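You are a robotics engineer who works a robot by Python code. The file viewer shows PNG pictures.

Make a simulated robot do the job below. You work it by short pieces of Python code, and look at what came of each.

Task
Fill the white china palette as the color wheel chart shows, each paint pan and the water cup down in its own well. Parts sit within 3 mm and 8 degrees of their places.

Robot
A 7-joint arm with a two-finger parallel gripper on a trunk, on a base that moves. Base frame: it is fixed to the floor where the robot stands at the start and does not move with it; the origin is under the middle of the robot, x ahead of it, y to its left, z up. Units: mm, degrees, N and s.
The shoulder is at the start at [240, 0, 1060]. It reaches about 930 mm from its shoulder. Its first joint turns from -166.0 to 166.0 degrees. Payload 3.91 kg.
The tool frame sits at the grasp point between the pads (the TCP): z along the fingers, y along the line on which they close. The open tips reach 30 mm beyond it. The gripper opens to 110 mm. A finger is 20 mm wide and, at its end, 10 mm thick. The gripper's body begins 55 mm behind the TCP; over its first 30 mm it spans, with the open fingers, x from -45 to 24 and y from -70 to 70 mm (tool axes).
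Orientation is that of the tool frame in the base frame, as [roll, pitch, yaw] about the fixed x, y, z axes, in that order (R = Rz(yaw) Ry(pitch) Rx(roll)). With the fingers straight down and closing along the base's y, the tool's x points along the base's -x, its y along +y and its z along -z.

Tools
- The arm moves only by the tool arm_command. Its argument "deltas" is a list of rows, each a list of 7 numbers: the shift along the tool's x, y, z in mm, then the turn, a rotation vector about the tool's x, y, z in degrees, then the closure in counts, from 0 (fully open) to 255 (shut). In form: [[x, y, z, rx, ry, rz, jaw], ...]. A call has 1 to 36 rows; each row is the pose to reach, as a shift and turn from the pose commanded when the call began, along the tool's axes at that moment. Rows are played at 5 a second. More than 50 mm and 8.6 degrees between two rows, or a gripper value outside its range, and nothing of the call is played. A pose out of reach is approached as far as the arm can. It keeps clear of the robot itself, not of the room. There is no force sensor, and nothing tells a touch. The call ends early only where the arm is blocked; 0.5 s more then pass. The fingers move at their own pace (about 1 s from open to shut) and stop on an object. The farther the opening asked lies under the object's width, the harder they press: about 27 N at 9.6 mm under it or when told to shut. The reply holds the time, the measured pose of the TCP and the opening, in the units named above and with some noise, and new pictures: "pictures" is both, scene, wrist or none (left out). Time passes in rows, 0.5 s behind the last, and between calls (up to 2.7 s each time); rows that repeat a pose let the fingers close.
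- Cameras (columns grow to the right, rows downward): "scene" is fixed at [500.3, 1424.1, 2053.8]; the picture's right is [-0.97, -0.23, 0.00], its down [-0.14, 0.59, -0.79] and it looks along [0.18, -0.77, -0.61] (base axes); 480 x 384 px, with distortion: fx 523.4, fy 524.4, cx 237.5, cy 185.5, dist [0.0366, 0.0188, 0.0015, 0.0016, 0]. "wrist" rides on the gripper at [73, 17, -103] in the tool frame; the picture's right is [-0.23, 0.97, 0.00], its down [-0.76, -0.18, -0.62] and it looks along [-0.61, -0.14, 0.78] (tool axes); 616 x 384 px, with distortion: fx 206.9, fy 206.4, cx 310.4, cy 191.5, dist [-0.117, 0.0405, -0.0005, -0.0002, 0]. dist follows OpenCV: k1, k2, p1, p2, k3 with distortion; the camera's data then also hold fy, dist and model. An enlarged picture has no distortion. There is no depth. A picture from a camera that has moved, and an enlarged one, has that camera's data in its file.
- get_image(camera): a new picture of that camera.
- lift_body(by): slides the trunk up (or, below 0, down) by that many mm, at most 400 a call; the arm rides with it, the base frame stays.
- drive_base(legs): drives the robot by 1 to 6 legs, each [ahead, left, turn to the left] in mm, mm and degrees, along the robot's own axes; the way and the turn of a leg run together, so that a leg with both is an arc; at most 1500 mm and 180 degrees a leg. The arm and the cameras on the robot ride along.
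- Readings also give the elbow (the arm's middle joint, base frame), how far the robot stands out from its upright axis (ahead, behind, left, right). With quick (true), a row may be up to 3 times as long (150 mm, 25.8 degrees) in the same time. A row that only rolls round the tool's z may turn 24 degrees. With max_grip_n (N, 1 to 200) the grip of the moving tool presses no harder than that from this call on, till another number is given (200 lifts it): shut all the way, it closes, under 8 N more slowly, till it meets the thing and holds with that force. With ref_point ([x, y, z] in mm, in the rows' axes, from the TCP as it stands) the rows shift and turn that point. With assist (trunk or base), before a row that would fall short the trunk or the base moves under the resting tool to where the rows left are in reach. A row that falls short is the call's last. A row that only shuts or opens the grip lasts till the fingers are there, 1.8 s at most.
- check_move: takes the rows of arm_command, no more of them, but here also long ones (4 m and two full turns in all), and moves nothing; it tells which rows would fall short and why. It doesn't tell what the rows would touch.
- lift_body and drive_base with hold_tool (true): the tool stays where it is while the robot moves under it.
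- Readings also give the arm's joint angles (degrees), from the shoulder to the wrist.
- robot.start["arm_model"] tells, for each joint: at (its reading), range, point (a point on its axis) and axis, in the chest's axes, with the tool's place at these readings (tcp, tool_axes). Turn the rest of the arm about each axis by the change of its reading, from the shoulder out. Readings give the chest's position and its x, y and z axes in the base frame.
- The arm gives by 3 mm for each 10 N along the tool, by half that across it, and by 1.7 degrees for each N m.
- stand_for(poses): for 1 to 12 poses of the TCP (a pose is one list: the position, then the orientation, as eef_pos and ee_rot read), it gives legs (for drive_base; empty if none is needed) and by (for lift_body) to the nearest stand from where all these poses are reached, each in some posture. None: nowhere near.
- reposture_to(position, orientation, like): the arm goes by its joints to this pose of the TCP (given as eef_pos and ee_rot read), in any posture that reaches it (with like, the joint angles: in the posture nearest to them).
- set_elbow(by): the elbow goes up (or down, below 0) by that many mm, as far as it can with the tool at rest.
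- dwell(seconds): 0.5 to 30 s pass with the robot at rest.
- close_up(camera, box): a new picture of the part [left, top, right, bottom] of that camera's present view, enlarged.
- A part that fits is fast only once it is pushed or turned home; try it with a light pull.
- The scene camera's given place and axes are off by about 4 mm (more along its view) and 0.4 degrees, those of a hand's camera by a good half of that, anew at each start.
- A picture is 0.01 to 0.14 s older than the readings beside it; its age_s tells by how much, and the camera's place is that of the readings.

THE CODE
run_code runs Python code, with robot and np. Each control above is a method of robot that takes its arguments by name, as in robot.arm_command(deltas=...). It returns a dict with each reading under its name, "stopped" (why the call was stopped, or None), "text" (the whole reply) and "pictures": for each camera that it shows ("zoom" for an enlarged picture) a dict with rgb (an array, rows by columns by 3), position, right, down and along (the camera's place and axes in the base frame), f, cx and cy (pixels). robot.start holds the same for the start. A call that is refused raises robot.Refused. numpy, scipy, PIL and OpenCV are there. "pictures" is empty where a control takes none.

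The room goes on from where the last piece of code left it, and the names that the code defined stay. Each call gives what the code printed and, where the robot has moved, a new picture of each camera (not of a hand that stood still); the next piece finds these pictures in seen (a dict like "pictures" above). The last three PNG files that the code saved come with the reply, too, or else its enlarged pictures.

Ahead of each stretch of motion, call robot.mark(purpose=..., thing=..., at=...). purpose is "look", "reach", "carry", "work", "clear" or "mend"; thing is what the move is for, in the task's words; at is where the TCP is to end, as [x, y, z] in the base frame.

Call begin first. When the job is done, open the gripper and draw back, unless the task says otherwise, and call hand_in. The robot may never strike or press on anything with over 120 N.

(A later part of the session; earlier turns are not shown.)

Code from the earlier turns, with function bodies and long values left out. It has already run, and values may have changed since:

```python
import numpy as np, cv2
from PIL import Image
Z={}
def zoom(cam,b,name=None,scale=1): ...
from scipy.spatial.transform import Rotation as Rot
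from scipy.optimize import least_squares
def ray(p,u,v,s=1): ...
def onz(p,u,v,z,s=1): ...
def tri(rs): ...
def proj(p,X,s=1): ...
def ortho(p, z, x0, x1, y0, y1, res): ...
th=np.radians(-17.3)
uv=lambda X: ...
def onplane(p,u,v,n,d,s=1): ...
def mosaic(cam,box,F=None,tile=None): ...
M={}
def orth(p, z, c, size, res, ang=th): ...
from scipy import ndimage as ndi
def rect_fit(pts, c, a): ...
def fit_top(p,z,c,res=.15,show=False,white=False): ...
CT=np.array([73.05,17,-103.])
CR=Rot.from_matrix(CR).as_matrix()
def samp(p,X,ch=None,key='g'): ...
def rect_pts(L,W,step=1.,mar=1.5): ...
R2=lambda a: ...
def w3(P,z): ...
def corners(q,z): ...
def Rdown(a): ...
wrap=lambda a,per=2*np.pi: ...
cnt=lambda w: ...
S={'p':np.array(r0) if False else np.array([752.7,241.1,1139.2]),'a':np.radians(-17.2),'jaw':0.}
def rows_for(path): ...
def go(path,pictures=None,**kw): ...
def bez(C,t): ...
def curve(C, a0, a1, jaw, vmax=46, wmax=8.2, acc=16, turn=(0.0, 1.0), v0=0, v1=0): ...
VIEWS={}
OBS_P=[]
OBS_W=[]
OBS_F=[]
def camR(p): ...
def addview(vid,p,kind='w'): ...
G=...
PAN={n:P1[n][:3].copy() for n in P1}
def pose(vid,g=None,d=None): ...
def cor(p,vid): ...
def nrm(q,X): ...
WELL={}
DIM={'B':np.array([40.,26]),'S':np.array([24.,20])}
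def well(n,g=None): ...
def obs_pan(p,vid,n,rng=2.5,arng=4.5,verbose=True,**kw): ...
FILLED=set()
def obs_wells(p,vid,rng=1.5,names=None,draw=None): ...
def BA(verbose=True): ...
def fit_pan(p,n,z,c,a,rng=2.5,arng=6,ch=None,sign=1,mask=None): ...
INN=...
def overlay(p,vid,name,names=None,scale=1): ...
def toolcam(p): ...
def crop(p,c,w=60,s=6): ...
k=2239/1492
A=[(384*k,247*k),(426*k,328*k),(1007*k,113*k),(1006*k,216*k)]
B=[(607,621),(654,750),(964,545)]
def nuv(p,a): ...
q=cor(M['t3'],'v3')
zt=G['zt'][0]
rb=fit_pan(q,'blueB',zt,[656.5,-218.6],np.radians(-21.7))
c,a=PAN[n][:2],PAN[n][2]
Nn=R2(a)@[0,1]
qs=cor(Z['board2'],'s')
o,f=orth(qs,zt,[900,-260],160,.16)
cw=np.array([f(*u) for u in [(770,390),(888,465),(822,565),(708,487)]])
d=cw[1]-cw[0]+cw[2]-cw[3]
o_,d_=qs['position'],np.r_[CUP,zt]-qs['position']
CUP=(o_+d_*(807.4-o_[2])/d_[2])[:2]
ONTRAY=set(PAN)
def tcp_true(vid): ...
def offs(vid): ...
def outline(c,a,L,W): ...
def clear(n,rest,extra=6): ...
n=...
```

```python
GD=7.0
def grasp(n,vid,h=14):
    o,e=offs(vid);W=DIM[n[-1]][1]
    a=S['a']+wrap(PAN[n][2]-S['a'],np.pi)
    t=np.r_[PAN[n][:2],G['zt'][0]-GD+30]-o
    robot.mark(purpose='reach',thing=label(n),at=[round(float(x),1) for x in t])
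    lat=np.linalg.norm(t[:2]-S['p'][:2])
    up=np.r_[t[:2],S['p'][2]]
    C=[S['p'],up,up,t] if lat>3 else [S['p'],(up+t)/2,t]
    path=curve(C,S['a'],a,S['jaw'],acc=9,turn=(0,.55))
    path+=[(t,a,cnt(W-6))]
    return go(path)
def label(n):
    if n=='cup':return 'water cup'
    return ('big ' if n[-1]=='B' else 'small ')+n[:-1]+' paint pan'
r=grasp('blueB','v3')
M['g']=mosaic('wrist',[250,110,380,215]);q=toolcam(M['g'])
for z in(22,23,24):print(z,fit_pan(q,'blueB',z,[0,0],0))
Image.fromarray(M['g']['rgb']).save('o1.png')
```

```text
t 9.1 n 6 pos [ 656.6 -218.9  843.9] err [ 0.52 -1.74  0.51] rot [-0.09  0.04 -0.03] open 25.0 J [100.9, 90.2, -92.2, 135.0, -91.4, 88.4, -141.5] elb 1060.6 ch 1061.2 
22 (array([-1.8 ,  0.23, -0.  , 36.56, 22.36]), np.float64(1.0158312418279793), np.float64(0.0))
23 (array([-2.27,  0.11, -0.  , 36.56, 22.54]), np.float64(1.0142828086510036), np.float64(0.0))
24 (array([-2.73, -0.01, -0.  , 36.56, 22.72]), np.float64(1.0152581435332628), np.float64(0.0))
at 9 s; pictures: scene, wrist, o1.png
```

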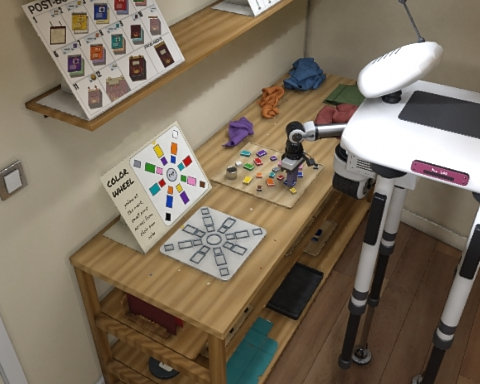

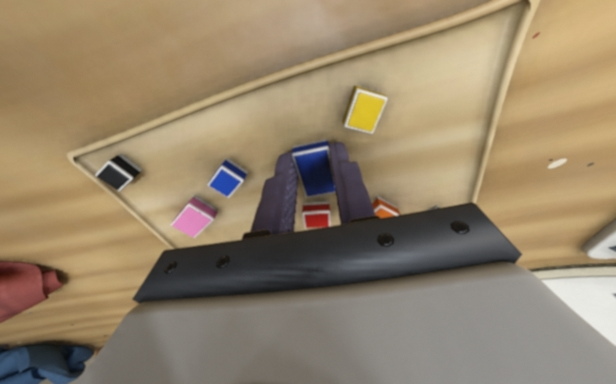

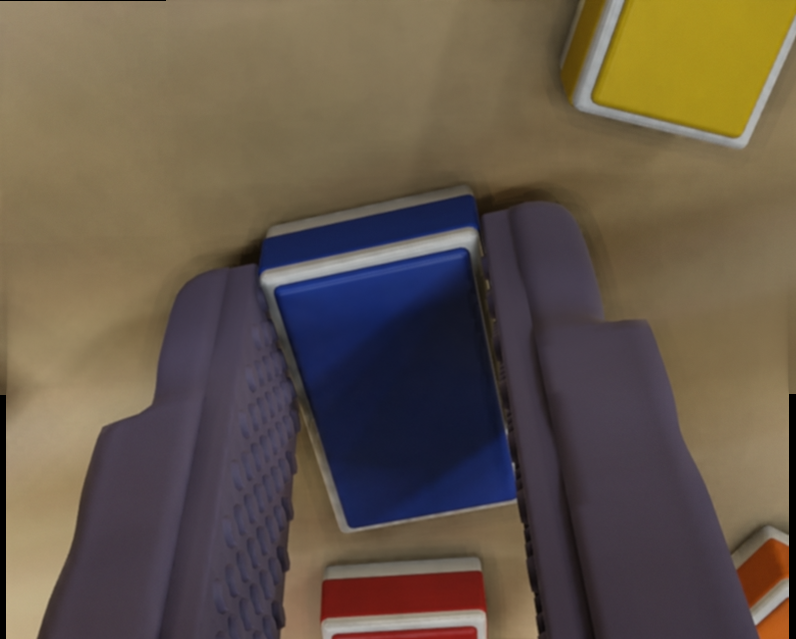

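```python
def fit_pan(p,n,z,c,a,rng=2.5,arng=6,ch=None,sign=1,dims=None):
    L,W=INN[n[-1]] if dims is None else dims;P,N=rect_pts(L,W,2.);c=np.array(c[:2],float)
    if ch is None:
        col=np.nanmedian(samp(p,w3(c+np.random.RandomState(0).uniform(-3,3,(30,2)),z)),0);ch=int(np.argmin(col))
    best=(-1e9,c,a);sm=lambda X:samp(p,w3(X,z),ch)
    g=np.arange(-rng,rng+.01,.4);Gd=np.stack(np.meshgrid(g,g),-1).reshape(-1,1,2)
    for aa in a+np.radians(np.arange(-arng,arng+.1,1.5)):
        R=R2(aa);A=c+Gd+(P+.55*N)@R.T;B=c+Gd+(P-.9*N)@R.T
        s=np.nan_to_num(np.clip(sign*(np.log(sm(A)+10)-np.log(sm(B)+10)),-.6,.6)).mean(1);i=np.argmax(s)
        if s[i]>best[0]:best=(s[i],c+Gd[i,0],aa)
    q=np.r_[best[1],best[2],L,W];q0=q.copy()
    for it in range(3):
        P,N=rect_pts(q[3],q[4],.7);R=R2(q[2]);Pw=q[:2]+P@R.T;Nw=N@R.T
        ts=np.arange(-1.5,1.51,.05)*(.8 if it==0 else .55)
        v=sm(Pw[:,None]+ts[None,:,None]*Nw[:,None])
        d=sign*ndi.gaussian_filter1d(v,3,axis=1,order=1,mode='nearest');ok=np.isfinite(d).all(1);d[~ok]=0
        dm=d.max(1);w=np.clip(d-.6*dm[:,None],0,None);tt=(w*ts).sum(1)/np.maximum(w.sum(1),1e-9)
        rel=dm/(np.nan_to_num(v).max(1)+10);ok&=rel>.3*np.percentile(rel,70)
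        E=(Pw+tt[:,None]*Nw)[ok];Nn=N[ok]
        if len(E)<10:return q,9.,0
        fr=lambda q:(((E-q[:2])@R2(q[2]))*Nn).sum(1)-np.abs(Nn)@q[3:5]/2
        s=least_squares(lambda q:np.r_[fr(q),.05*(q[3:5]-[L,W]),.01*(q[:3]-q0[:3])],q,loss='soft_l1',f_scale=.08);q=s.x
    good=np.abs(fr(q))<.2
    cover=min((good&(Nn==k).all(1)).sum()/(N==k).all(1).sum() for k in [(1,0),(-1,0),(0,1),(0,-1)])
    return q,float(np.median(np.abs(fr(q))))+(cover<.3),cover*100
q=toolcam(M['g'])
for z in(22,23,24):print(z,fit_pan(q,'blueB',z,[0,0],0,rng=4))
print(fit_pan(cor(M['t3'],'v3'),'blueB',zt,[656.5,-218.6],np.radians(-21.7)))
M['g2']=mosaic('wrist',[190,70,400,235]);addview('v4',M['g2'])
for n in('yellowS','blueS'):obs_pan(M['g2'],'v4',n)
BA();print(offs('v4'));print('cam from eef',S['pm']+S['Rm']@CT,M['g2']['position'])
o,_=orth(q,23,[0,0],60,.08,np.pi);Image.fromarray(o).save('o1.png')
```

```text
22 (array([-1.8 ,  0.23, -0.  , 36.56, 22.36]), np.float64(1.0143406082642965), np.float64(0.0))
23 (array([-2.27,  0.11, -0.  , 36.55, 22.54]), np.float64(1.0126239611555636), np.float64(0.0))
24 (array([-2.73, -0.01, -0.  , 36.55, 22.72]), np.float64(1.0130156554743426), np.float64(0.0))
(array([ 656.08, -218.74,   -0.37,   37.03,   22.72]), np.float64(1.0113593893302628), np.float64(6.122448979591836))
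  v4 yellowS d [-0.5 -0.2] -0.1 [20.83 16.88] 0.0 100 
  v4 blueS d [-0.68  0.49] -0.1 [21.04 16.76] 0.01 100 
rms pan 0.22 well 0.1 fing [-0.37 -0.07 -0.02 -0.4   0.24 -0.14 -0.58  0.14  0.03  0.19  0.63  0.34  0.06  0.07]
  he [ 0.37 -1.72  1.68  0.05  0.12  0.04] +- [0.38 0.3  0.54 0.07 0.07 0.08]
  pal [875.75 150.94 -18.14 808.79] +- [0.62 0.52 0.   0.82]
  rad [ 57.96  99.97 155.9 ] +- [0.09 0.16 0.24]
  wd [0.75 7.27 5.84] +- [0.09 0.09 0.13]
  zt [820.18] +- [0.67]
  dim [36.58 22.68 20.78 16.83] +- [0.08 0.07 0.05 0.05]
  view s [ 0.82  6.02  5.04 -0.19 -0.34 -0.58]
  view v1 [-0.13 -0.17  0.33 -0.04 -0.02 -0.02]
  view v2 [-0.23  0.1  -0.67  0.05  0.   -0.01]
  view v3 [ 0.11 -0.02 -0.09  0.01  0.02 -0.03]
  view v4 [ 0.24  0.08  0.35 -0.02  0.02  0.06]
(array([ 0.28, -1.96,  0.33]), array([-0.,  0., -0.]))
cam from eef [ 594.93 -176.14  946.87] [ 594.6 -176.4  946.4]
at 9 s; pictures: o1.png
```

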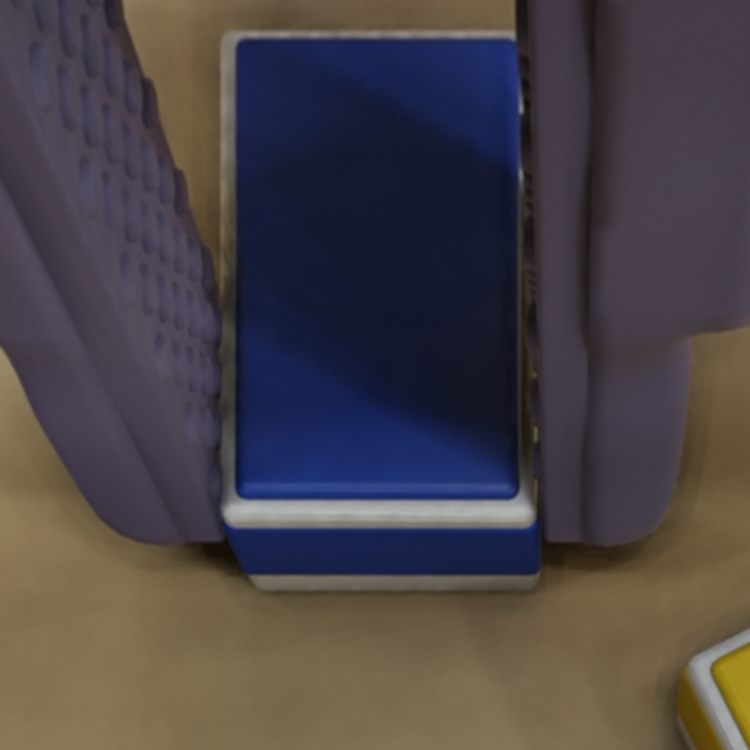

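```python
HAND={}
def inhand(p,n,x0=None,z=None):
    q=toolcam(p);z=30-GD if z is None else z
    kw=dict(WHITE) if n=='whiteS' else {}
    best=None
    for x in ([0,-4,4,-8,8] if x0 is None else [x0]):
        r=fit_pan(q,n,z,[x,0],0,rng=2.4,arng=3,**kw)
        if best is None or r[2]>best[0][2]:best=(r,)
        if r[2]>60:break
    r=best[0];k=np.sqrt((r[0][3]/INN[n[-1]][0])*(r[0][4]/INN[n[-1]][1]))
    print('  in hand',n,r[0][:2],round(np.degrees(r[0][2]),2),r[0][3:],'e',round(r[1],2),'cover',int(r[2]),'z by size',round((z+101.3)/k-101.3,1))
    HAND.update(n=n,xy=r[0][:2].copy(),a=r[0][2],z=z,ok=r[2]>25);return r
WHITE={}
def place_pose(n,aprev,k=None):
    c,a=well(n);a=aprev+wrap(a-aprev,np.pi) if k is None else k+wrap(a-k,np.pi)
    a=a+HAND['a']   # a turn in tool axes is opposite in the base frame
    return c-(Rdown(a)@np.r_[HAND['xy'],0])[:2],a
def cupclear(path,hang=6):
    if CUP is None:return 99
    P=np.array([S['p']]+[p for p,_,_ in path]);P=np.concatenate([np.linspace(P[i],P[i+1],6) for i in range(len(P)-1)])
    d=np.linalg.norm(P[:,:2]-CUP,axis=1)-22-32;h=P[:,2]-30-hang-843
    return round(float(np.maximum(d,h).min()),1)
OFF=offs('v4')[0]
def carry(n,psi=None,h=50):
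    xy,a=place_pose(n,S['a'],None if psi is None else th+np.radians(psi))
    t=np.r_[xy,G['pal'][3]+G['wd'][2]+7+(13-GD)+30]-OFF
    top=S['p'][2]+h;p0=np.r_[S['p'][:2],top];p1=np.r_[t[:2],top+5]
    path=curve([S['p'],p0,p0,p1,p1,t],S['a'],a,S['jaw'],turn=(.05,.95))
    ck=robot.check_move(deltas=rows_for(path))['text'];print('  psi',round(np.degrees(a-th)),'cup',cupclear(path),ck)
    assert 'every row' in ck and cupclear(path)>3
    robot.mark(purpose='carry',thing=label(n),at=[round(float(x),1) for x in t-[0,0,12]])
    return go(path)
NV=[4]
def look(box=(170,50,450,225)):
    NV[0]+=1;vid='v%d'%NV[0];p=mosaic('wrist',box,F=1000,tile=4);addview(vid,p);S['pic']=p;S['vid']=vid
    return p,vid
inhand(M['g'],'blueB',-8.5)
del PAN['blueB'];ONTRAY.discard('blueB')
r=carry('blueB')
p,vid=look((150,30,480,235))
inhand(p,'blueB',HAND['xy'][0])
obs_wells(p,vid,2.5,draw='o1.png')
```

```text
in hand blueB [-8.45  0.12] -0.03 [36.92 22.53] e 0.01 cover 93 z by size 22.8
  psi -46 cup 177.2 every row is in reach
t 12.7 n 15 pos [826.8 249.1 857.6] err [ 0.42 -0.49  0.3 ] rot [ 0.13 -0.04  0.07] open 25.0 J [12.7, 99.3, -95.6, 116.7, -84.1, 80.7, -31.1] elb 1115.9 ch 1061.2 
  in hand blueB [-8.46  0.18] -0.02 [36.84 22.6 ] e 0.01 cover 97 z by size 22.8
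  v5 well edges 22 rms 0.55
at 13 s; pictures: scene, wrist, o1.png
```

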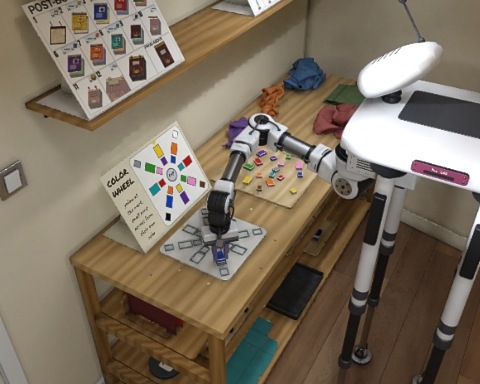

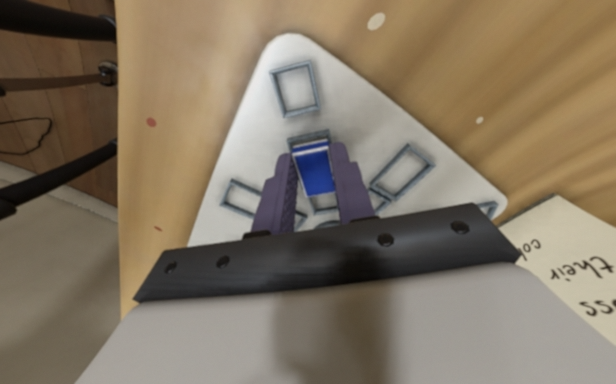

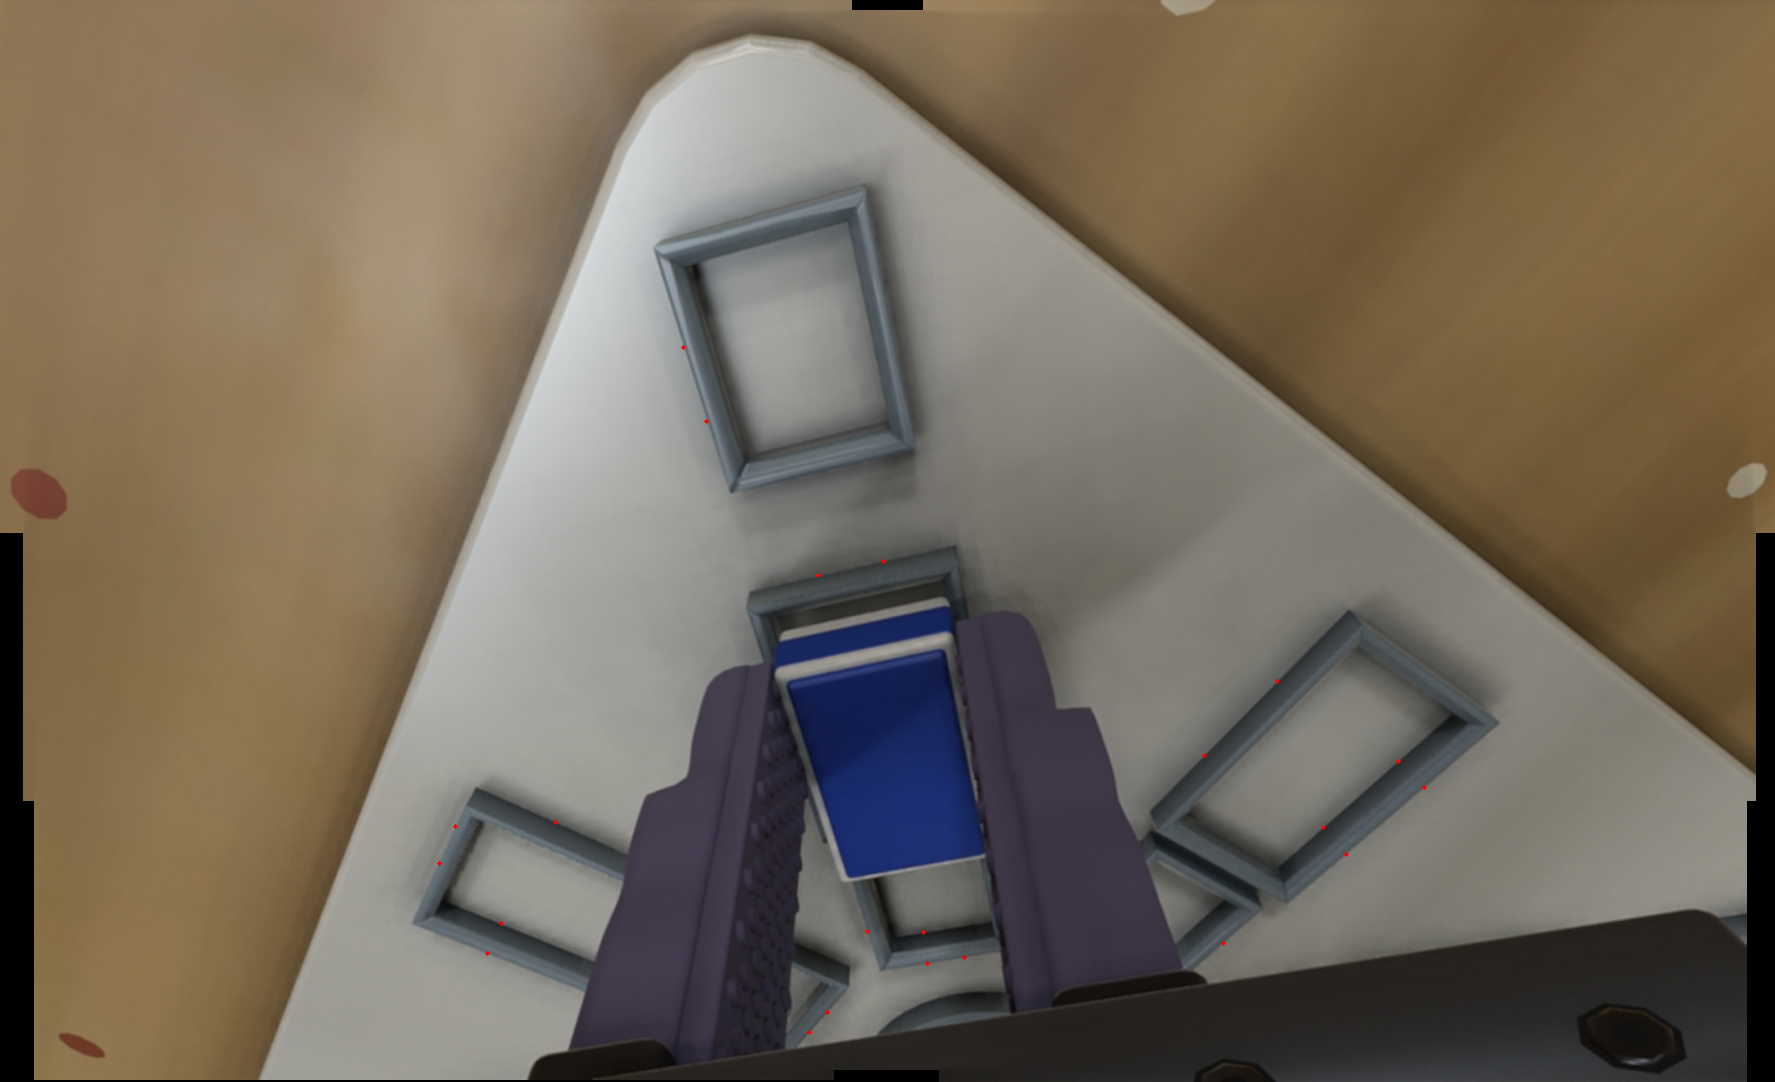

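```python
def ovw(p,vid,name,scale=.7):
    q=cor(p,vid);im=p['rgb'].copy();ci,co,h=G['wd']
    for n in WELL:
        c,a=well(n)
        for dd,z,col in((co,G['pal'][3]+h,(0,255,0)),(ci,G['pal'][3],(255,0,0))):
            X=corners(np.r_[c,a,DIM[n[-1]]+dd],z)
            if ((X-q['position'])@q['along']).min()>10: cv2.polylines(im,[(proj(q,X)*16).astype(np.int32)],True,col,1,cv2.LINE_AA,4)
    im=Image.fromarray(im);im.resize((int(im.width*scale),int(im.height*scale)),Image.LANCZOS).save(name)
BA();obs_wells(p,vid,1.5);BA();ovw(p,vid,'o1.png',.8);ovw(M['p1'],'v1','o2.png',1);print(offs(vid)[0],np.degrees(offs(vid)[1]))
```

```text
rms pan 0.22 well 0.11 fing [-0.5   0.08 -0.13 -0.24  0.23 -0.17 -0.57  0.12 -0.07  0.28  0.55  0.45  0.01  0.09]
  he [ 0.32 -1.74  1.8   0.05  0.1   0.01] +- [0.36 0.28 0.51 0.06 0.07 0.07]
  pal [875.67 151.35 -18.13 809.39] +- [0.43 0.42 0.   0.69]
  rad [ 57.93  99.92 155.81] +- [0.08 0.13 0.2 ]
  wd [0.72 7.28 5.76] +- [0.09 0.08 0.12]
  zt [820.26] +- [0.59]
  dim [36.59 22.68 20.78 16.83] +- [0.08 0.07 0.05 0.04]
  view s [ 0.41  5.45  5.29 -0.18 -0.35 -0.57]
  view v1 [-0.23  0.06  0.77 -0.03 -0.01 -0.04]
  view v2 [-0.24  0.16 -0.49  0.06 -0.   -0.02]
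  view v3 [ 0.16  0.03  0.04  0.01  0.01 -0.04]
  view v4 [ 0.28  0.15  0.52 -0.02  0.02  0.05]
  view v5 [ 0.03 -0.45 -0.92 -0.01  0.01  0.05]
  v5 well edges 21 rms 0.07
rms pan 0.22 well 0.11 fing [-0.5   0.08 -0.12 -0.24  0.22 -0.17 -0.57  0.12 -0.07  0.28  0.56  0.45  0.01  0.08]
  he [ 0.32 -1.74  1.8   0.05  0.11  0.01] +- [0.36 0.29 0.51 0.06 0.07 0.07]
  pal [875.67 151.35 -18.13 809.38] +- [0.43 0.42 0.   0.69]
  rad [ 57.93  99.92 155.81] +- [0.08 0.13 0.2 ]
  wd [0.72 7.27 5.77] +- [0.09 0.08 0.12]
  zt [820.25] +- [0.59]
  dim [36.59 22.68 20.78 16.83] +- [0.08 0.07 0.05 0.04]
  view s [ 0.41  5.45  5.29 -0.18 -0.35 -0.57]
  view v1 [-0.23  0.06  0.77 -0.03 -0.01 -0.04]
  view v2 [-0.24  0.16 -0.49  0.06 -0.   -0.02]
  view v3 [ 0.16  0.03  0.04  0.01  0.01 -0.04]
  view v4 [ 0.28  0.15  0.51 -0.02  0.02  0.05]
  view v5 [ 0.03 -0.45 -0.91 -0.01  0.01  0.05]
[ 0.52  0.11 -0.13] [ 0.03 -0.09  0.1 ]
at 13 s; pictures: o1.png, o2.png
```

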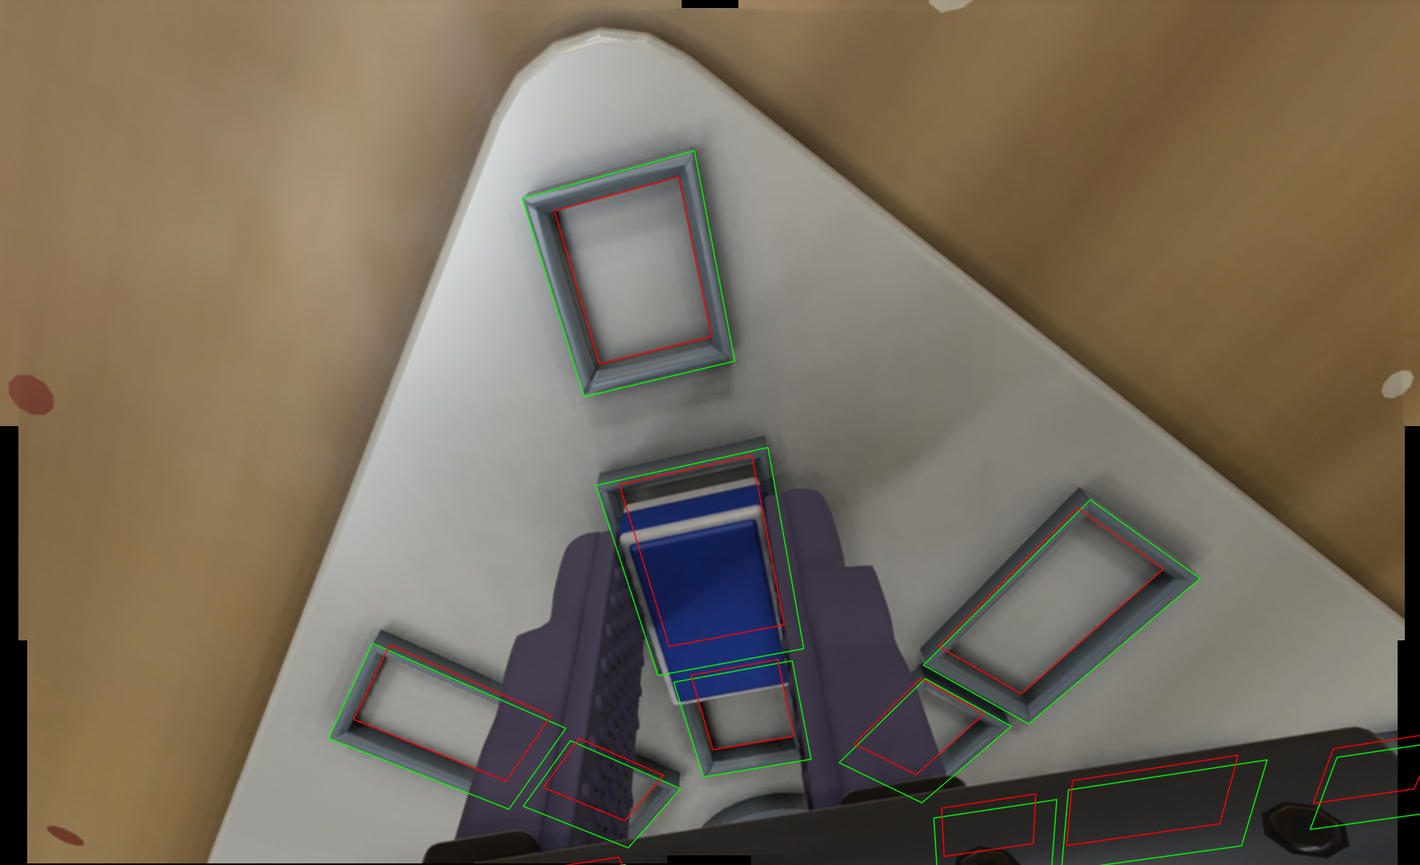

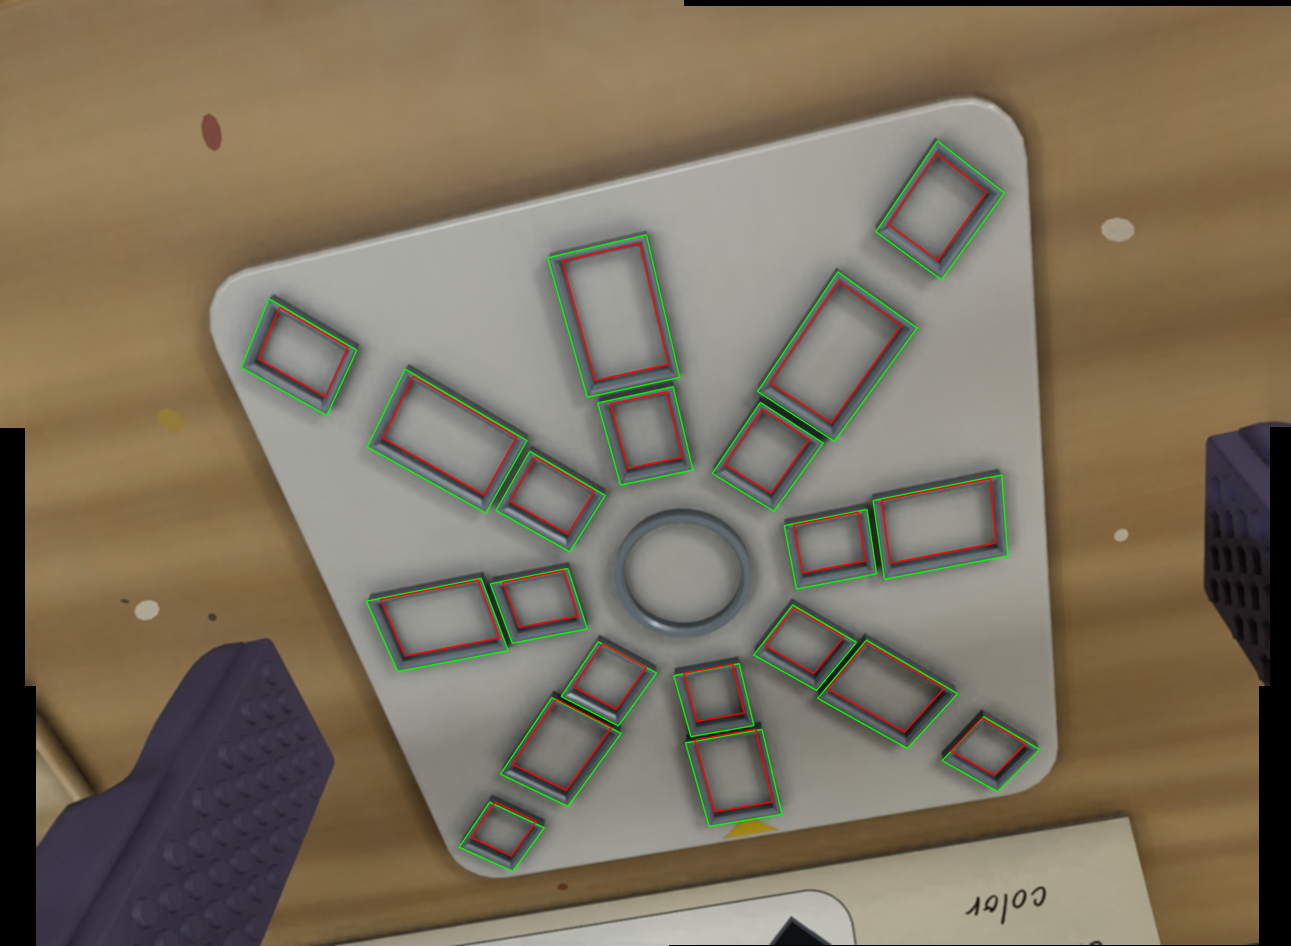

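```python
def setdown(n,vid,dz=0.5):
    o,e=offs(vid);xy,a=place_pose(n,S['a']);a-=e[2]
    z=max(G['pal'][3]+13+dz+HAND['z'],G['pal'][3]+G['wd'][2]+30+.4)
    t=np.r_[xy,z]-o;print('  correction',t-S['p'],round(np.degrees(a-S['a']),2))
    robot.mark(purpose='carry',thing=label(n),at=[round(float(x),1) for x in t])
    up=np.r_[t[:2],S['p'][2]-2]
    return go(curve([S['p'],up,up,t],S['a'],a,S['jaw'],acc=3.5,turn=(0,.4)))
def release(n,w=None,up=32):
    w=DIM[n[-1]][1]+12 if w is None else w
    t=S['p']+[0,0,up];robot.mark(purpose='clear',thing=label(n),at=[round(float(x),1) for x in t])
    r=go([(S['p'],S['a'],cnt(w))]+curve([S['p'],t],S['a'],S['a'],cnt(w),acc=14));FILLED.add(n);return r
SEAT={}
def seated(p,vid,n,verbose=True):
    q=cor(p,vid);c,a=well(n);z=G['pal'][3]+13;kw=dict(WHITE) if n=='whiteS' else {}
    r=fit_pan(q,n,z,c,a,rng=2.4,arng=3,**kw);k=np.sqrt(np.prod(r[0][3:]/INN[n[-1]]));hc=q['position'][2]
    d=R2(a).T@(r[0][:2]-c);SEAT[n]=(d,np.degrees(r[0][2]-a))
    if verbose:print('  seated',n,'off',d,'ang',round(np.degrees(r[0][2]-a),2),'size',r[0][3:],'dz by size',round((hc-z)*(1-1/k),1),'e',round(r[1],2),'cover',int(r[2]))
    return r
INN={'B':np.array([36.8,22.7]),'S':np.array([20.82,16.82])}
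r=setdown('blueB',vid)
pz=mosaic('wrist',[260,120,370,205]);inhand(pz,'blueB',HAND['xy'][0]);Image.fromarray(pz['rgb']).save('o1.png')
```

```text
correction [ -0.36  -1.75 -11.29] -0.08
t 13.7 n 3 pos [825.4 248.1 847. ] err [-0.62  0.26  1.  ] rot [ 0.13 -0.04  0.15] open 25.0 J [12.8, 98.7, -96.7, 117.0, -85.2, 80.0, -30.9] elb 1111.0 ch 1061.3 
  in hand blueB [-8.52  0.24] -0.03 [36.87 22.68] e 0.01 cover 95 z by size 22.9
at 14 s; pictures: scene, wrist, o1.png
```

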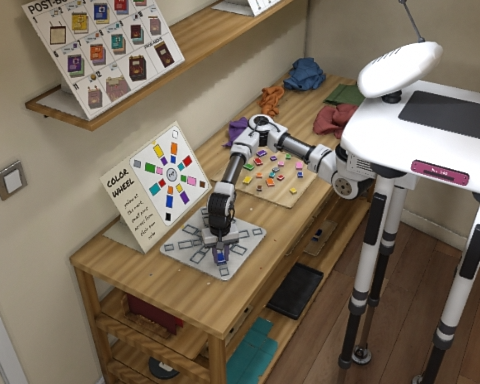

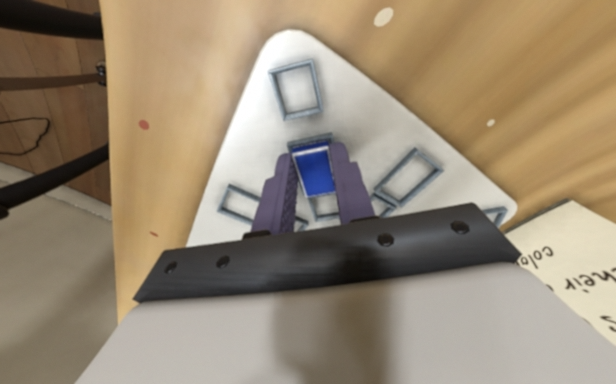

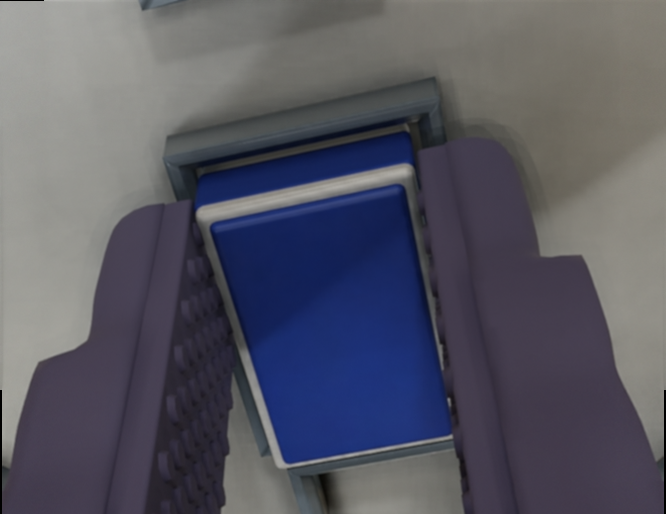

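```python
r=release('blueB')
p,vid=look();obs_wells(p,vid,2);BA(False);seated(p,vid,'blueB');print(offs(vid)[0],VIEWS[vid]['d'])
Image.fromarray(p['rgb']).resize((p['rgb'].shape[1]*2//3,p['rgb'].shape[0]*2//3)).save('o1.png')
```

```text
t 15.6 n 4 pos [825.  247.2 878.4] err [-1.02 -0.64  0.4 ] rot [ 0.13 -0.04  0.15] open 38.0 J [13.4, 100.9, -93.3, 117.0, -81.7, 82.1, -31.4] elb 1126.3 ch 1061.2 
  v6 well edges 28 rms 0.76
  seated blueB off [-0.89  0.56] ang 0.07 size [37.18 22.89] dz by size 1.5 e 0.0 cover 100
[-0.   -0.75 -0.34] [-0.68 -0.22 -0.    0.   -0.02  0.04]
at 16 s; pictures: scene, wrist, o1.png
```

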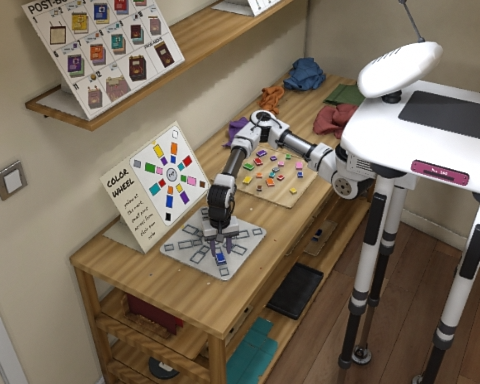

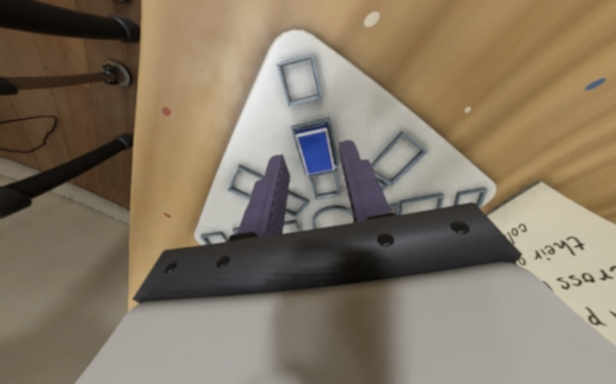

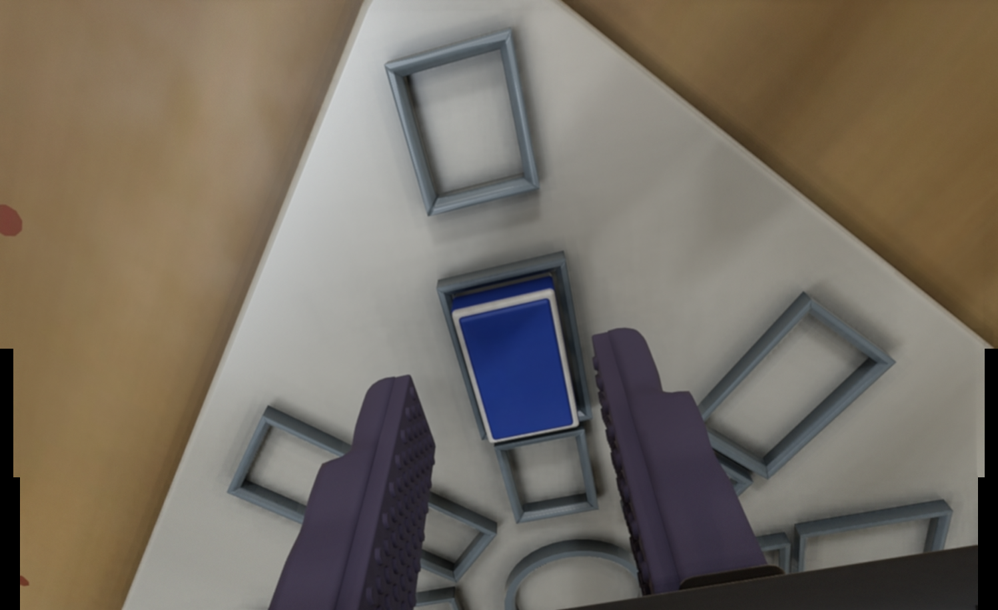

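```python
pz=mosaic('wrist',[270,105,370,185]);qz=cor(pz,vid)
obs_wells(p,vid,1);BA()
c,a=well('blueB');o,_=orth(cor(pz,vid),G['pal'][3],c,64,.07,a+np.pi);Image.fromarray(o).save('o1.png')
seated(pz,vid,'blueB')
zoom('scene',[190,225,270,289],'o2',2)
```

```text
v6 well edges 31 rms 0.06
rms pan 0.22 well 0.11 fing [-0.53  0.17 -0.12 -0.16  0.12 -0.31 -0.65 -0.02 -0.13  0.29  0.53  0.45 -0.08  0.  ]
  he [ 0.23 -1.81  1.94  0.03  0.1   0.02] +- [0.35 0.27 0.51 0.06 0.07 0.07]
  pal [876.06 151.31 -18.16 809.18] +- [0.37 0.38 0.   0.62]
  rad [ 57.96  99.97 155.89] +- [0.07 0.12 0.18]
  wd [0.73 7.29 5.74] +- [0.08 0.08 0.11]
  zt [820.05] +- [0.56]
  dim [36.61 22.69 20.79 16.84] +- [0.07 0.07 0.05 0.04]
  view v1 [-0.01  0.19  0.88 -0.04 -0.01 -0.05]
  view v2 [-0.24  0.15 -0.49  0.05 -0.   -0.04]
  view v3 [ 0.16  0.02  0.03  0.01  0.02 -0.04]
  view v4 [ 0.31  0.15  0.5  -0.01  0.02  0.04]
  view v5 [ 0.39 -0.3  -0.94 -0.01  0.01  0.05]
  view v6 [-0.68 -0.24 -0.03  0.   -0.03  0.03]
  seated blueB off [-0.93  0.54] ang 0.1 size [37.23 22.98] dz by size 1.8 e 0.0 cover 100
at 16 s; pictures: o1.png, o2.png
```

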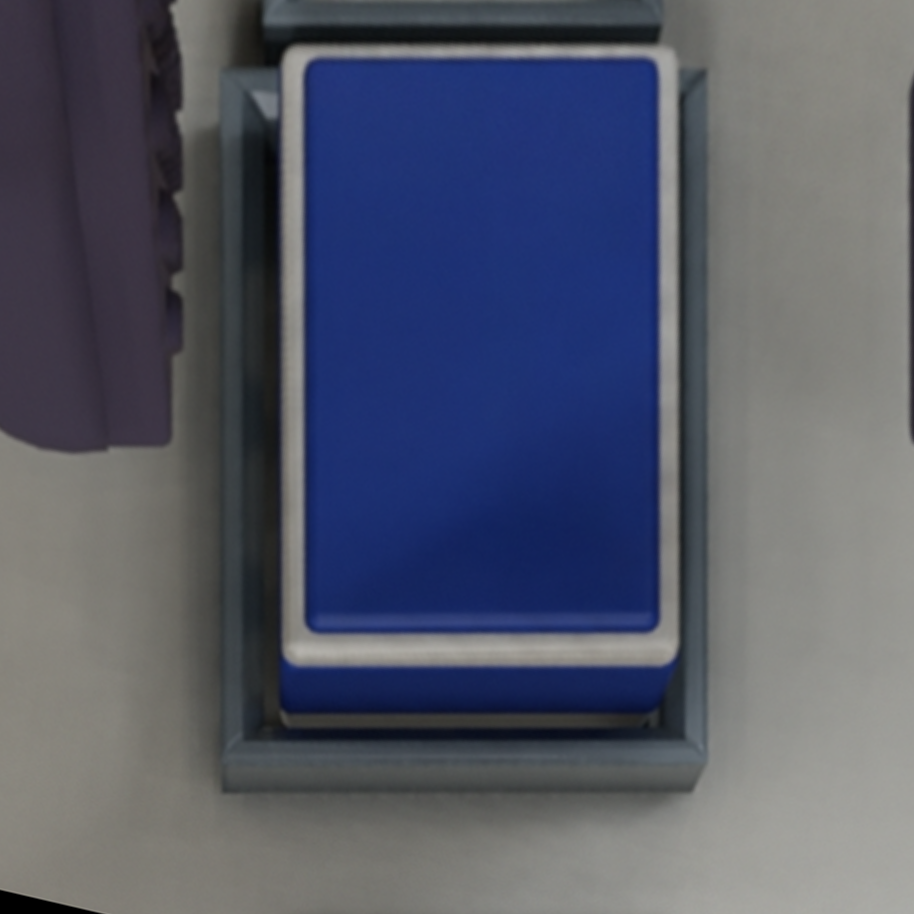

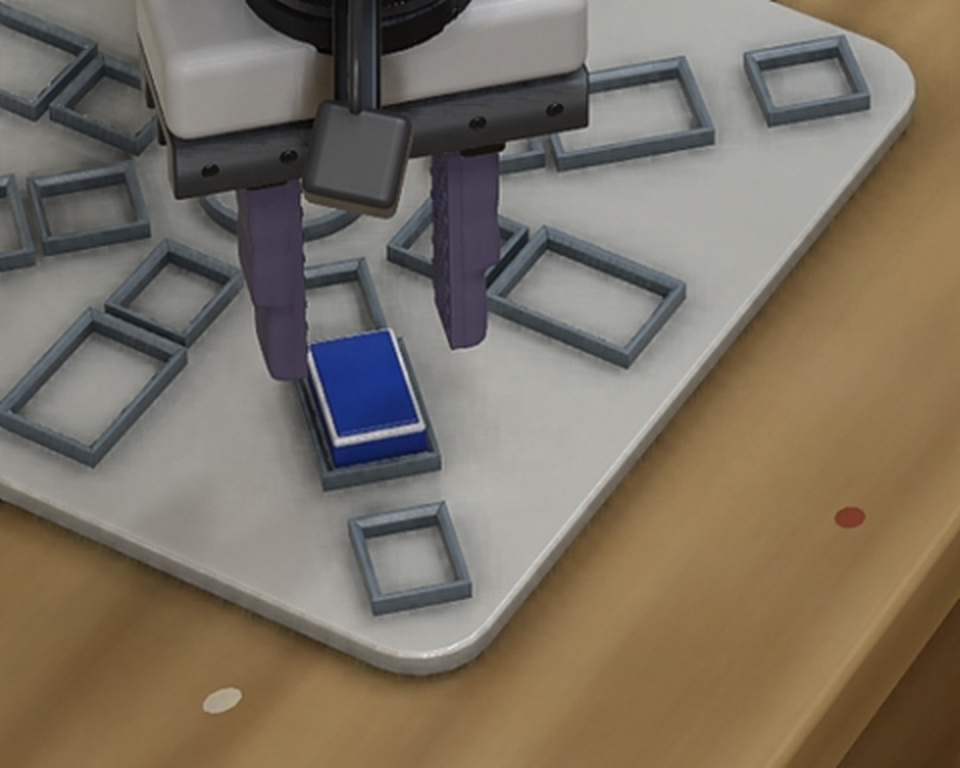

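```python
ps=zoom('scene',[190,225,270,289]);qs=cor(ps,'s');qz=cor(pz,vid)
z=G['pal'][3]+13
r1=fit_pan(qs,'blueB',z,c,a);r2=fit_pan(qz,'blueB',z,c,a);print(r1,r2)
for X1,X2 in zip(corners(r1[0],z),corners(r2[0],z)):
    u=lambda v:v/np.linalg.norm(v)
    X,e=tri([(qs['position'],u(X1-qs['position'])),(qz['position'],u(X2-qz['position']))]);print(R2(a).T@(X[:2]-c),X[2]-G['pal'][3],e)
# pan height: side view of a tray pan in the scene camera and of the held pan
q3=cor(M['g2'],'v4');n='blueS';o,_=orth(q3,G['zt'][0],PAN[n][:2],56,.07,PAN[n][2]);Image.fromarray(o).save('o1.png');print(R2(PAN[n][2]).T@(q3['position'][:2]-PAN[n][:2]),q3['position'][2]-G['zt'][0])
o,_=orth(qs,G['pal'][3],c,64,.07,a+np.pi);Image.fromarray(o).save('o2.png');print(R2(a+np.pi).T@(qs['position'][:2]-c),qs['position'][2]-G['pal'][3])
```

```text
(array([830.88, 239.01,  -4.24,  37.13,  22.7 ]), np.float64(0.03415799406237774), np.float64(79.3103448275862)) (array([830.86, 239.44,  -4.24,  37.23,  22.98]), np.float64(0.003952218702393928), np.float64(100.0))
[17.97 11.92] 13.758424213356307 [0.0, 0.0]
[-18.97  11.85] 13.920816157083209 [0.0, 0.0]
[-18.66 -10.95] 14.276640300717418 [0.1, 0.1]
[ 18.1  -10.87] 13.906757322402314 [0.1, 0.1]
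[-111.52  -14.68] 124.92305938815741
[-1210.33   243.15] 1250.2687125561854
at 16 s; pictures: o1.png, o2.png
```

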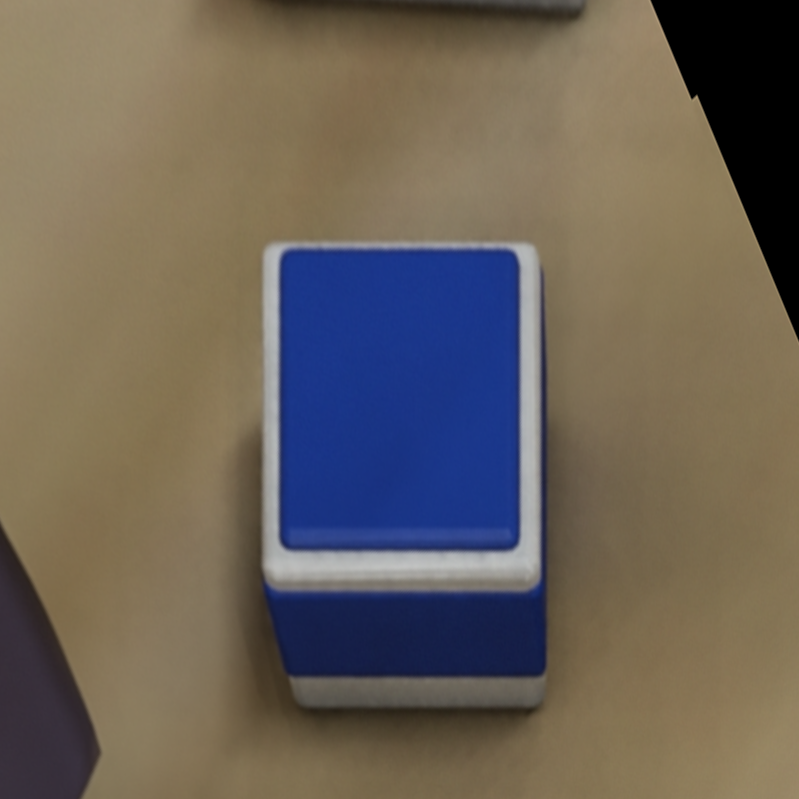

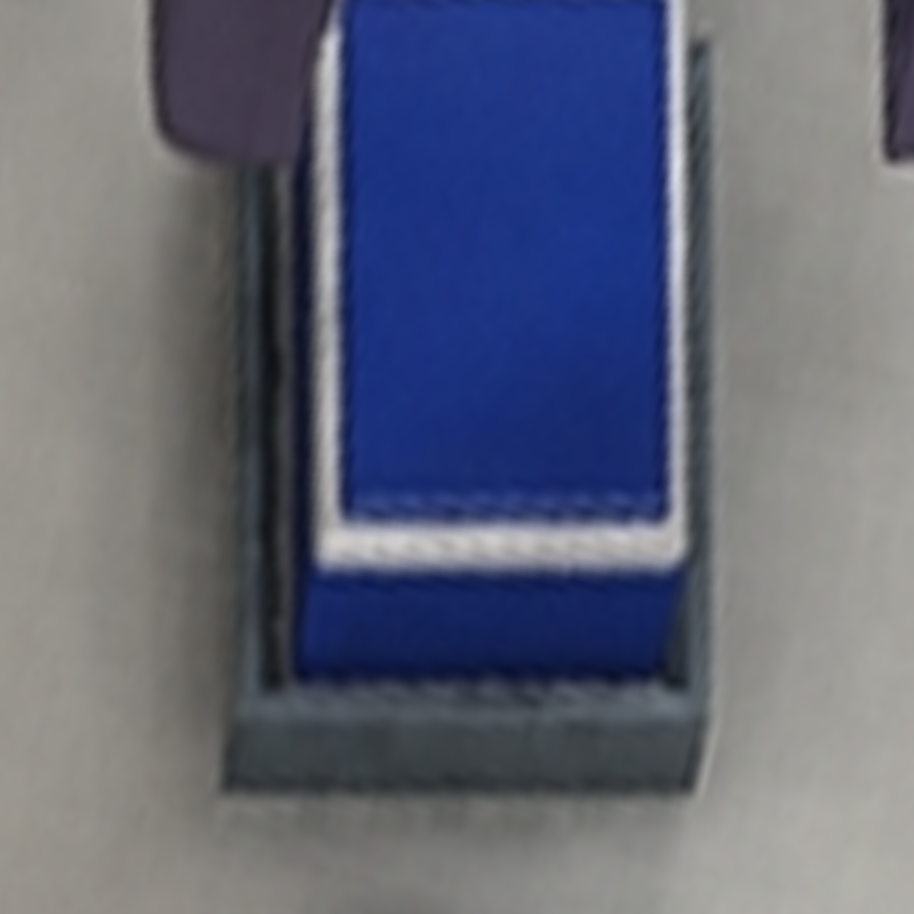

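```python
H=14.0
def setdown(n,vid,dz=0.3):
    o,e=offs(vid);xy,a=place_pose(n,S['a']);a-=e[2]
    z=max(G['pal'][3]+H+dz+HAND['z'],G['pal'][3]+G['wd'][2]+30+.6)
    t=np.r_[xy,z]-o;print('  correction',t-S['p'],round(np.degrees(a-S['a']),2))
    assert np.linalg.norm((t-S['p'])[:2])<6
    robot.mark(purpose='carry',thing=label(n),at=[round(float(x),1) for x in t])
    up=np.r_[t[:2],S['p'][2]-2]
    return go(curve([S['p'],up,up,t],S['a'],a,S['jaw'],acc=3.5,turn=(0,.4)))
def seated(p,vid,n,verbose=True):
    q=cor(p,vid);c,a=well(n);z=G['pal'][3]+H;kw=dict(WHITE) if n=='whiteS' else {}
    r=fit_pan(q,n,z,c,a,rng=2.4,arng=3,**kw);k=np.sqrt(np.prod(r[0][3:]/INN[n[-1]]));hc=q['position'][2]
    d=R2(a).T@(r[0][:2]-c);dz=(hc-z)*(1-1/k);SEAT[n]=(d,np.degrees(r[0][2]-a),dz)
    if verbose:print('  seated',n,'off',d,'ang',round(np.degrees(r[0][2]-a),2),'size',r[0][3:],'dz by size',round(dz,1),'e',round(r[1],2),'cover',int(r[2]))
    return r
def prune(keep=14):
    vs=[v for v in VIEWS if v not in('s','v1','v2','v3')][:-keep]
    OBS_P[:]=[o for o in OBS_P if o[0] not in vs];OBS_W[:]=[o for o in OBS_W if o[0] not in vs]
OFFS={}
def offat(xy):
    P=np.array([v[0] for v in OFFS.values()]);O=np.array([v[1] for v in OFFS.values()])
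    w=1/(np.linalg.norm(P-xy,axis=1)**2+60**2)**2;w*=np.linspace(.5,1,len(w));return w@O/w.sum()
def noteoff(vid):OFFS[vid]=(VIEWS[vid]['pc'][:2],offs(vid)[0])
for v in('v3','v4','v5','v6'):noteoff(v)
def see_pans(p,vid,target=None):
    q=cor(p,vid);h,w=p['rgb'].shape[:2];z=G['zt'][0];got={}
    for n in sorted(ONTRAY):
        X=corners(np.r_[PAN[n],INN[n[-1]]+3],z)
        if ((X-q['position'])@q['along']).min()<20:continue
        u=proj(q,X)
        if u.min()<0 or u[:,0].max()>w or u[:,1].max()>h or n=='whiteS':continue
        r,e,cv=fit_pan(q,n,z,PAN[n][:2],PAN[n][2],2.4,3)
        if e<.05 and cv>55 and np.abs(r[3:]/INN[n[-1]]-1).max()<.04:got[n]=r
    if got:
        D=np.array([got[n][:2]-PAN[n][:2] for n in got]);m=np.median(D,0)
        for n,d in zip(list(got),D):
            if np.linalg.norm(d-m)>1.2 or abs(np.degrees(got[n][2]-PAN[n][2]))>1.5:
                print('  MOVED',n,d);OBS_P[:]=[o for o in OBS_P if o[1]!=n];PAN[n]=got[n][:3].copy()
            OBS_P.append((vid,n,nrm(q,corners(got[n],z))))
        print('  saw',list(got),'shift',m)
    return got
def approach(n,psi,extra=6,h=20):
    a=th+np.radians(psi);a+=wrap(PAN[n][2]-a,np.pi);W=DIM[n[-1]][1]
    cl=clear(n,ONTRAY,extra)
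    t=np.r_[PAN[n][:2],G['zt'][0]+h+30]-offat(PAN[n][:2]);j=cnt(W+2*extra)
    for top in (20,35,50,65):
        C=[S['p'],S['p']+[0,0,top],t+[0,0,top+8],t]
        path=curve(C,S['a'],a,j,turn=(0,.97))
        if cupclear(path[:-2],0)>6:break
    ck=robot.check_move(deltas=rows_for(path))['text'];print(' ',n,'psi',round(np.degrees(a-th)),'clear',cl,'cup',cupclear(path,0),ck)
    assert 'every row' in ck and cl[0]>1
    robot.mark(purpose='reach',thing=label(n),at=[round(float(x),1) for x in t-[0,0,h+GD]])
    go(path)
    p,vid=look((190,60,430,225));got=see_pans(p,vid);prune();BA(False);noteoff(vid)
    print('  offs',offs(vid)[0],np.degrees(offs(vid)[1]),'d',VIEWS[vid]['d'])
    overlay(p,vid,'o1.png',ONTRAY,.55)
    return n in got
def carry(n,psi=None,h=50):
    xy,a=place_pose(n,S['a'],None if psi is None else th+np.radians(psi))
    t=np.r_[xy,G['pal'][3]+G['wd'][2]+7+(H-GD)+30]-offat(xy)
    for hh in (h,h+15,h+30):
        top=S['p'][2]+hh;p0=np.r_[S['p'][:2],top];p1=np.r_[t[:2],S['p'][2]+h+5]
        path=curve([S['p'],p0,p0,p1,p1,t],S['a'],a,S['jaw'],turn=(.05,.95))
        if cupclear(path[2:],7)>6:break
    ck=robot.check_move(deltas=rows_for(path))['text'];print('  psi',round(np.degrees(a-th)),'cup',cupclear(path,7),cupclear(path[2:],7),ck)
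    assert 'every row' in ck and cupclear(path,7)>2
    robot.mark(purpose='carry',thing=label(n),at=[round(float(x),1) for x in t-[0,0,12]])
    return go(path)
def pick(n):
    r=grasp(n,S['vid']);W=DIM[n[-1]][1]
    pz=mosaic('wrist',[262,115,368,200],F=1000,tile=4);inhand(pz,n);S['gp']=pz
    assert abs(r['opening']-W+1)<1.6 and HAND['ok'],'grip?'
    ONTRAY.discard(n)
def seepal(p,vid):
    obs_wells(p,vid,2);prune();BA(False);obs_wells(p,vid,1);BA(False);noteoff(vid)
    k=sum(o[0]==vid for o in OBS_W);rms=np.std([o[-1] for o in OBS_W if o[0]==vid])
    print('  offs',offs(vid)[0],np.degrees(offs(vid)[1]),'d',VIEWS[vid]['d'],'pal',G['pal']*[1,1,57.296,1])
    return k>=8 and rms<.3 and np.abs(VIEWS[vid]['d'][:3]).max()<2
def put(n,psi):
    carry(n,psi)
    p,vid=look((150,30,480,235));inhand(p,n,HAND['xy'][0]);ok=seepal(p,vid);ovw(p,vid,'o2.png',.5)
    assert ok and HAND['ok'],'check the hover'
def drop(n,w=None):
    setdown(n,S['vid'])
    x0=HAND['xy'].copy();pz=mosaic('wrist',[262,115,368,200],F=1000,tile=4);r=inhand(pz,n,x0[0]);S['dp']=pz
    assert np.linalg.norm(HAND['xy']-x0)<.6 and HAND['ok'],'slipped'
    release(n,w)
    p,vid=look();seepal(p,vid);seated(p,vid,n)
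    Image.fromarray(p['rgb']).resize((int(p['rgb'].shape[1]*.55),int(p['rgb'].shape[0]*.55)),Image.LANCZOS).save('o3.png')
print(approach('orangeB',-48))
```

```text
orangeB psi -48 clear (10.0, 'redS') cup 106.1 every row is in reach
t 18.6 n 13 pos [ 739.5 -206.8  868. ] err [-0.63 -0.59 -1.68] rot [-0.12  0.27  0.09] open 38.0 J [85.6, 97.0, -91.1, 125.7, -85.0, 85.3, -91.9] elb 1101.6 ch 1058.5 
  saw ['brownS', 'orangeB', 'tealS'] shift [ 0.28 -1.4 ]
  offs [-0.37 -1.67 -1.66] [-0.21  0.18  0.04] d [-0.1   0.51 -0.95  0.03  0.01 -0.  ]
True
at 19 s; pictures: scene, wrist, o1.png
```

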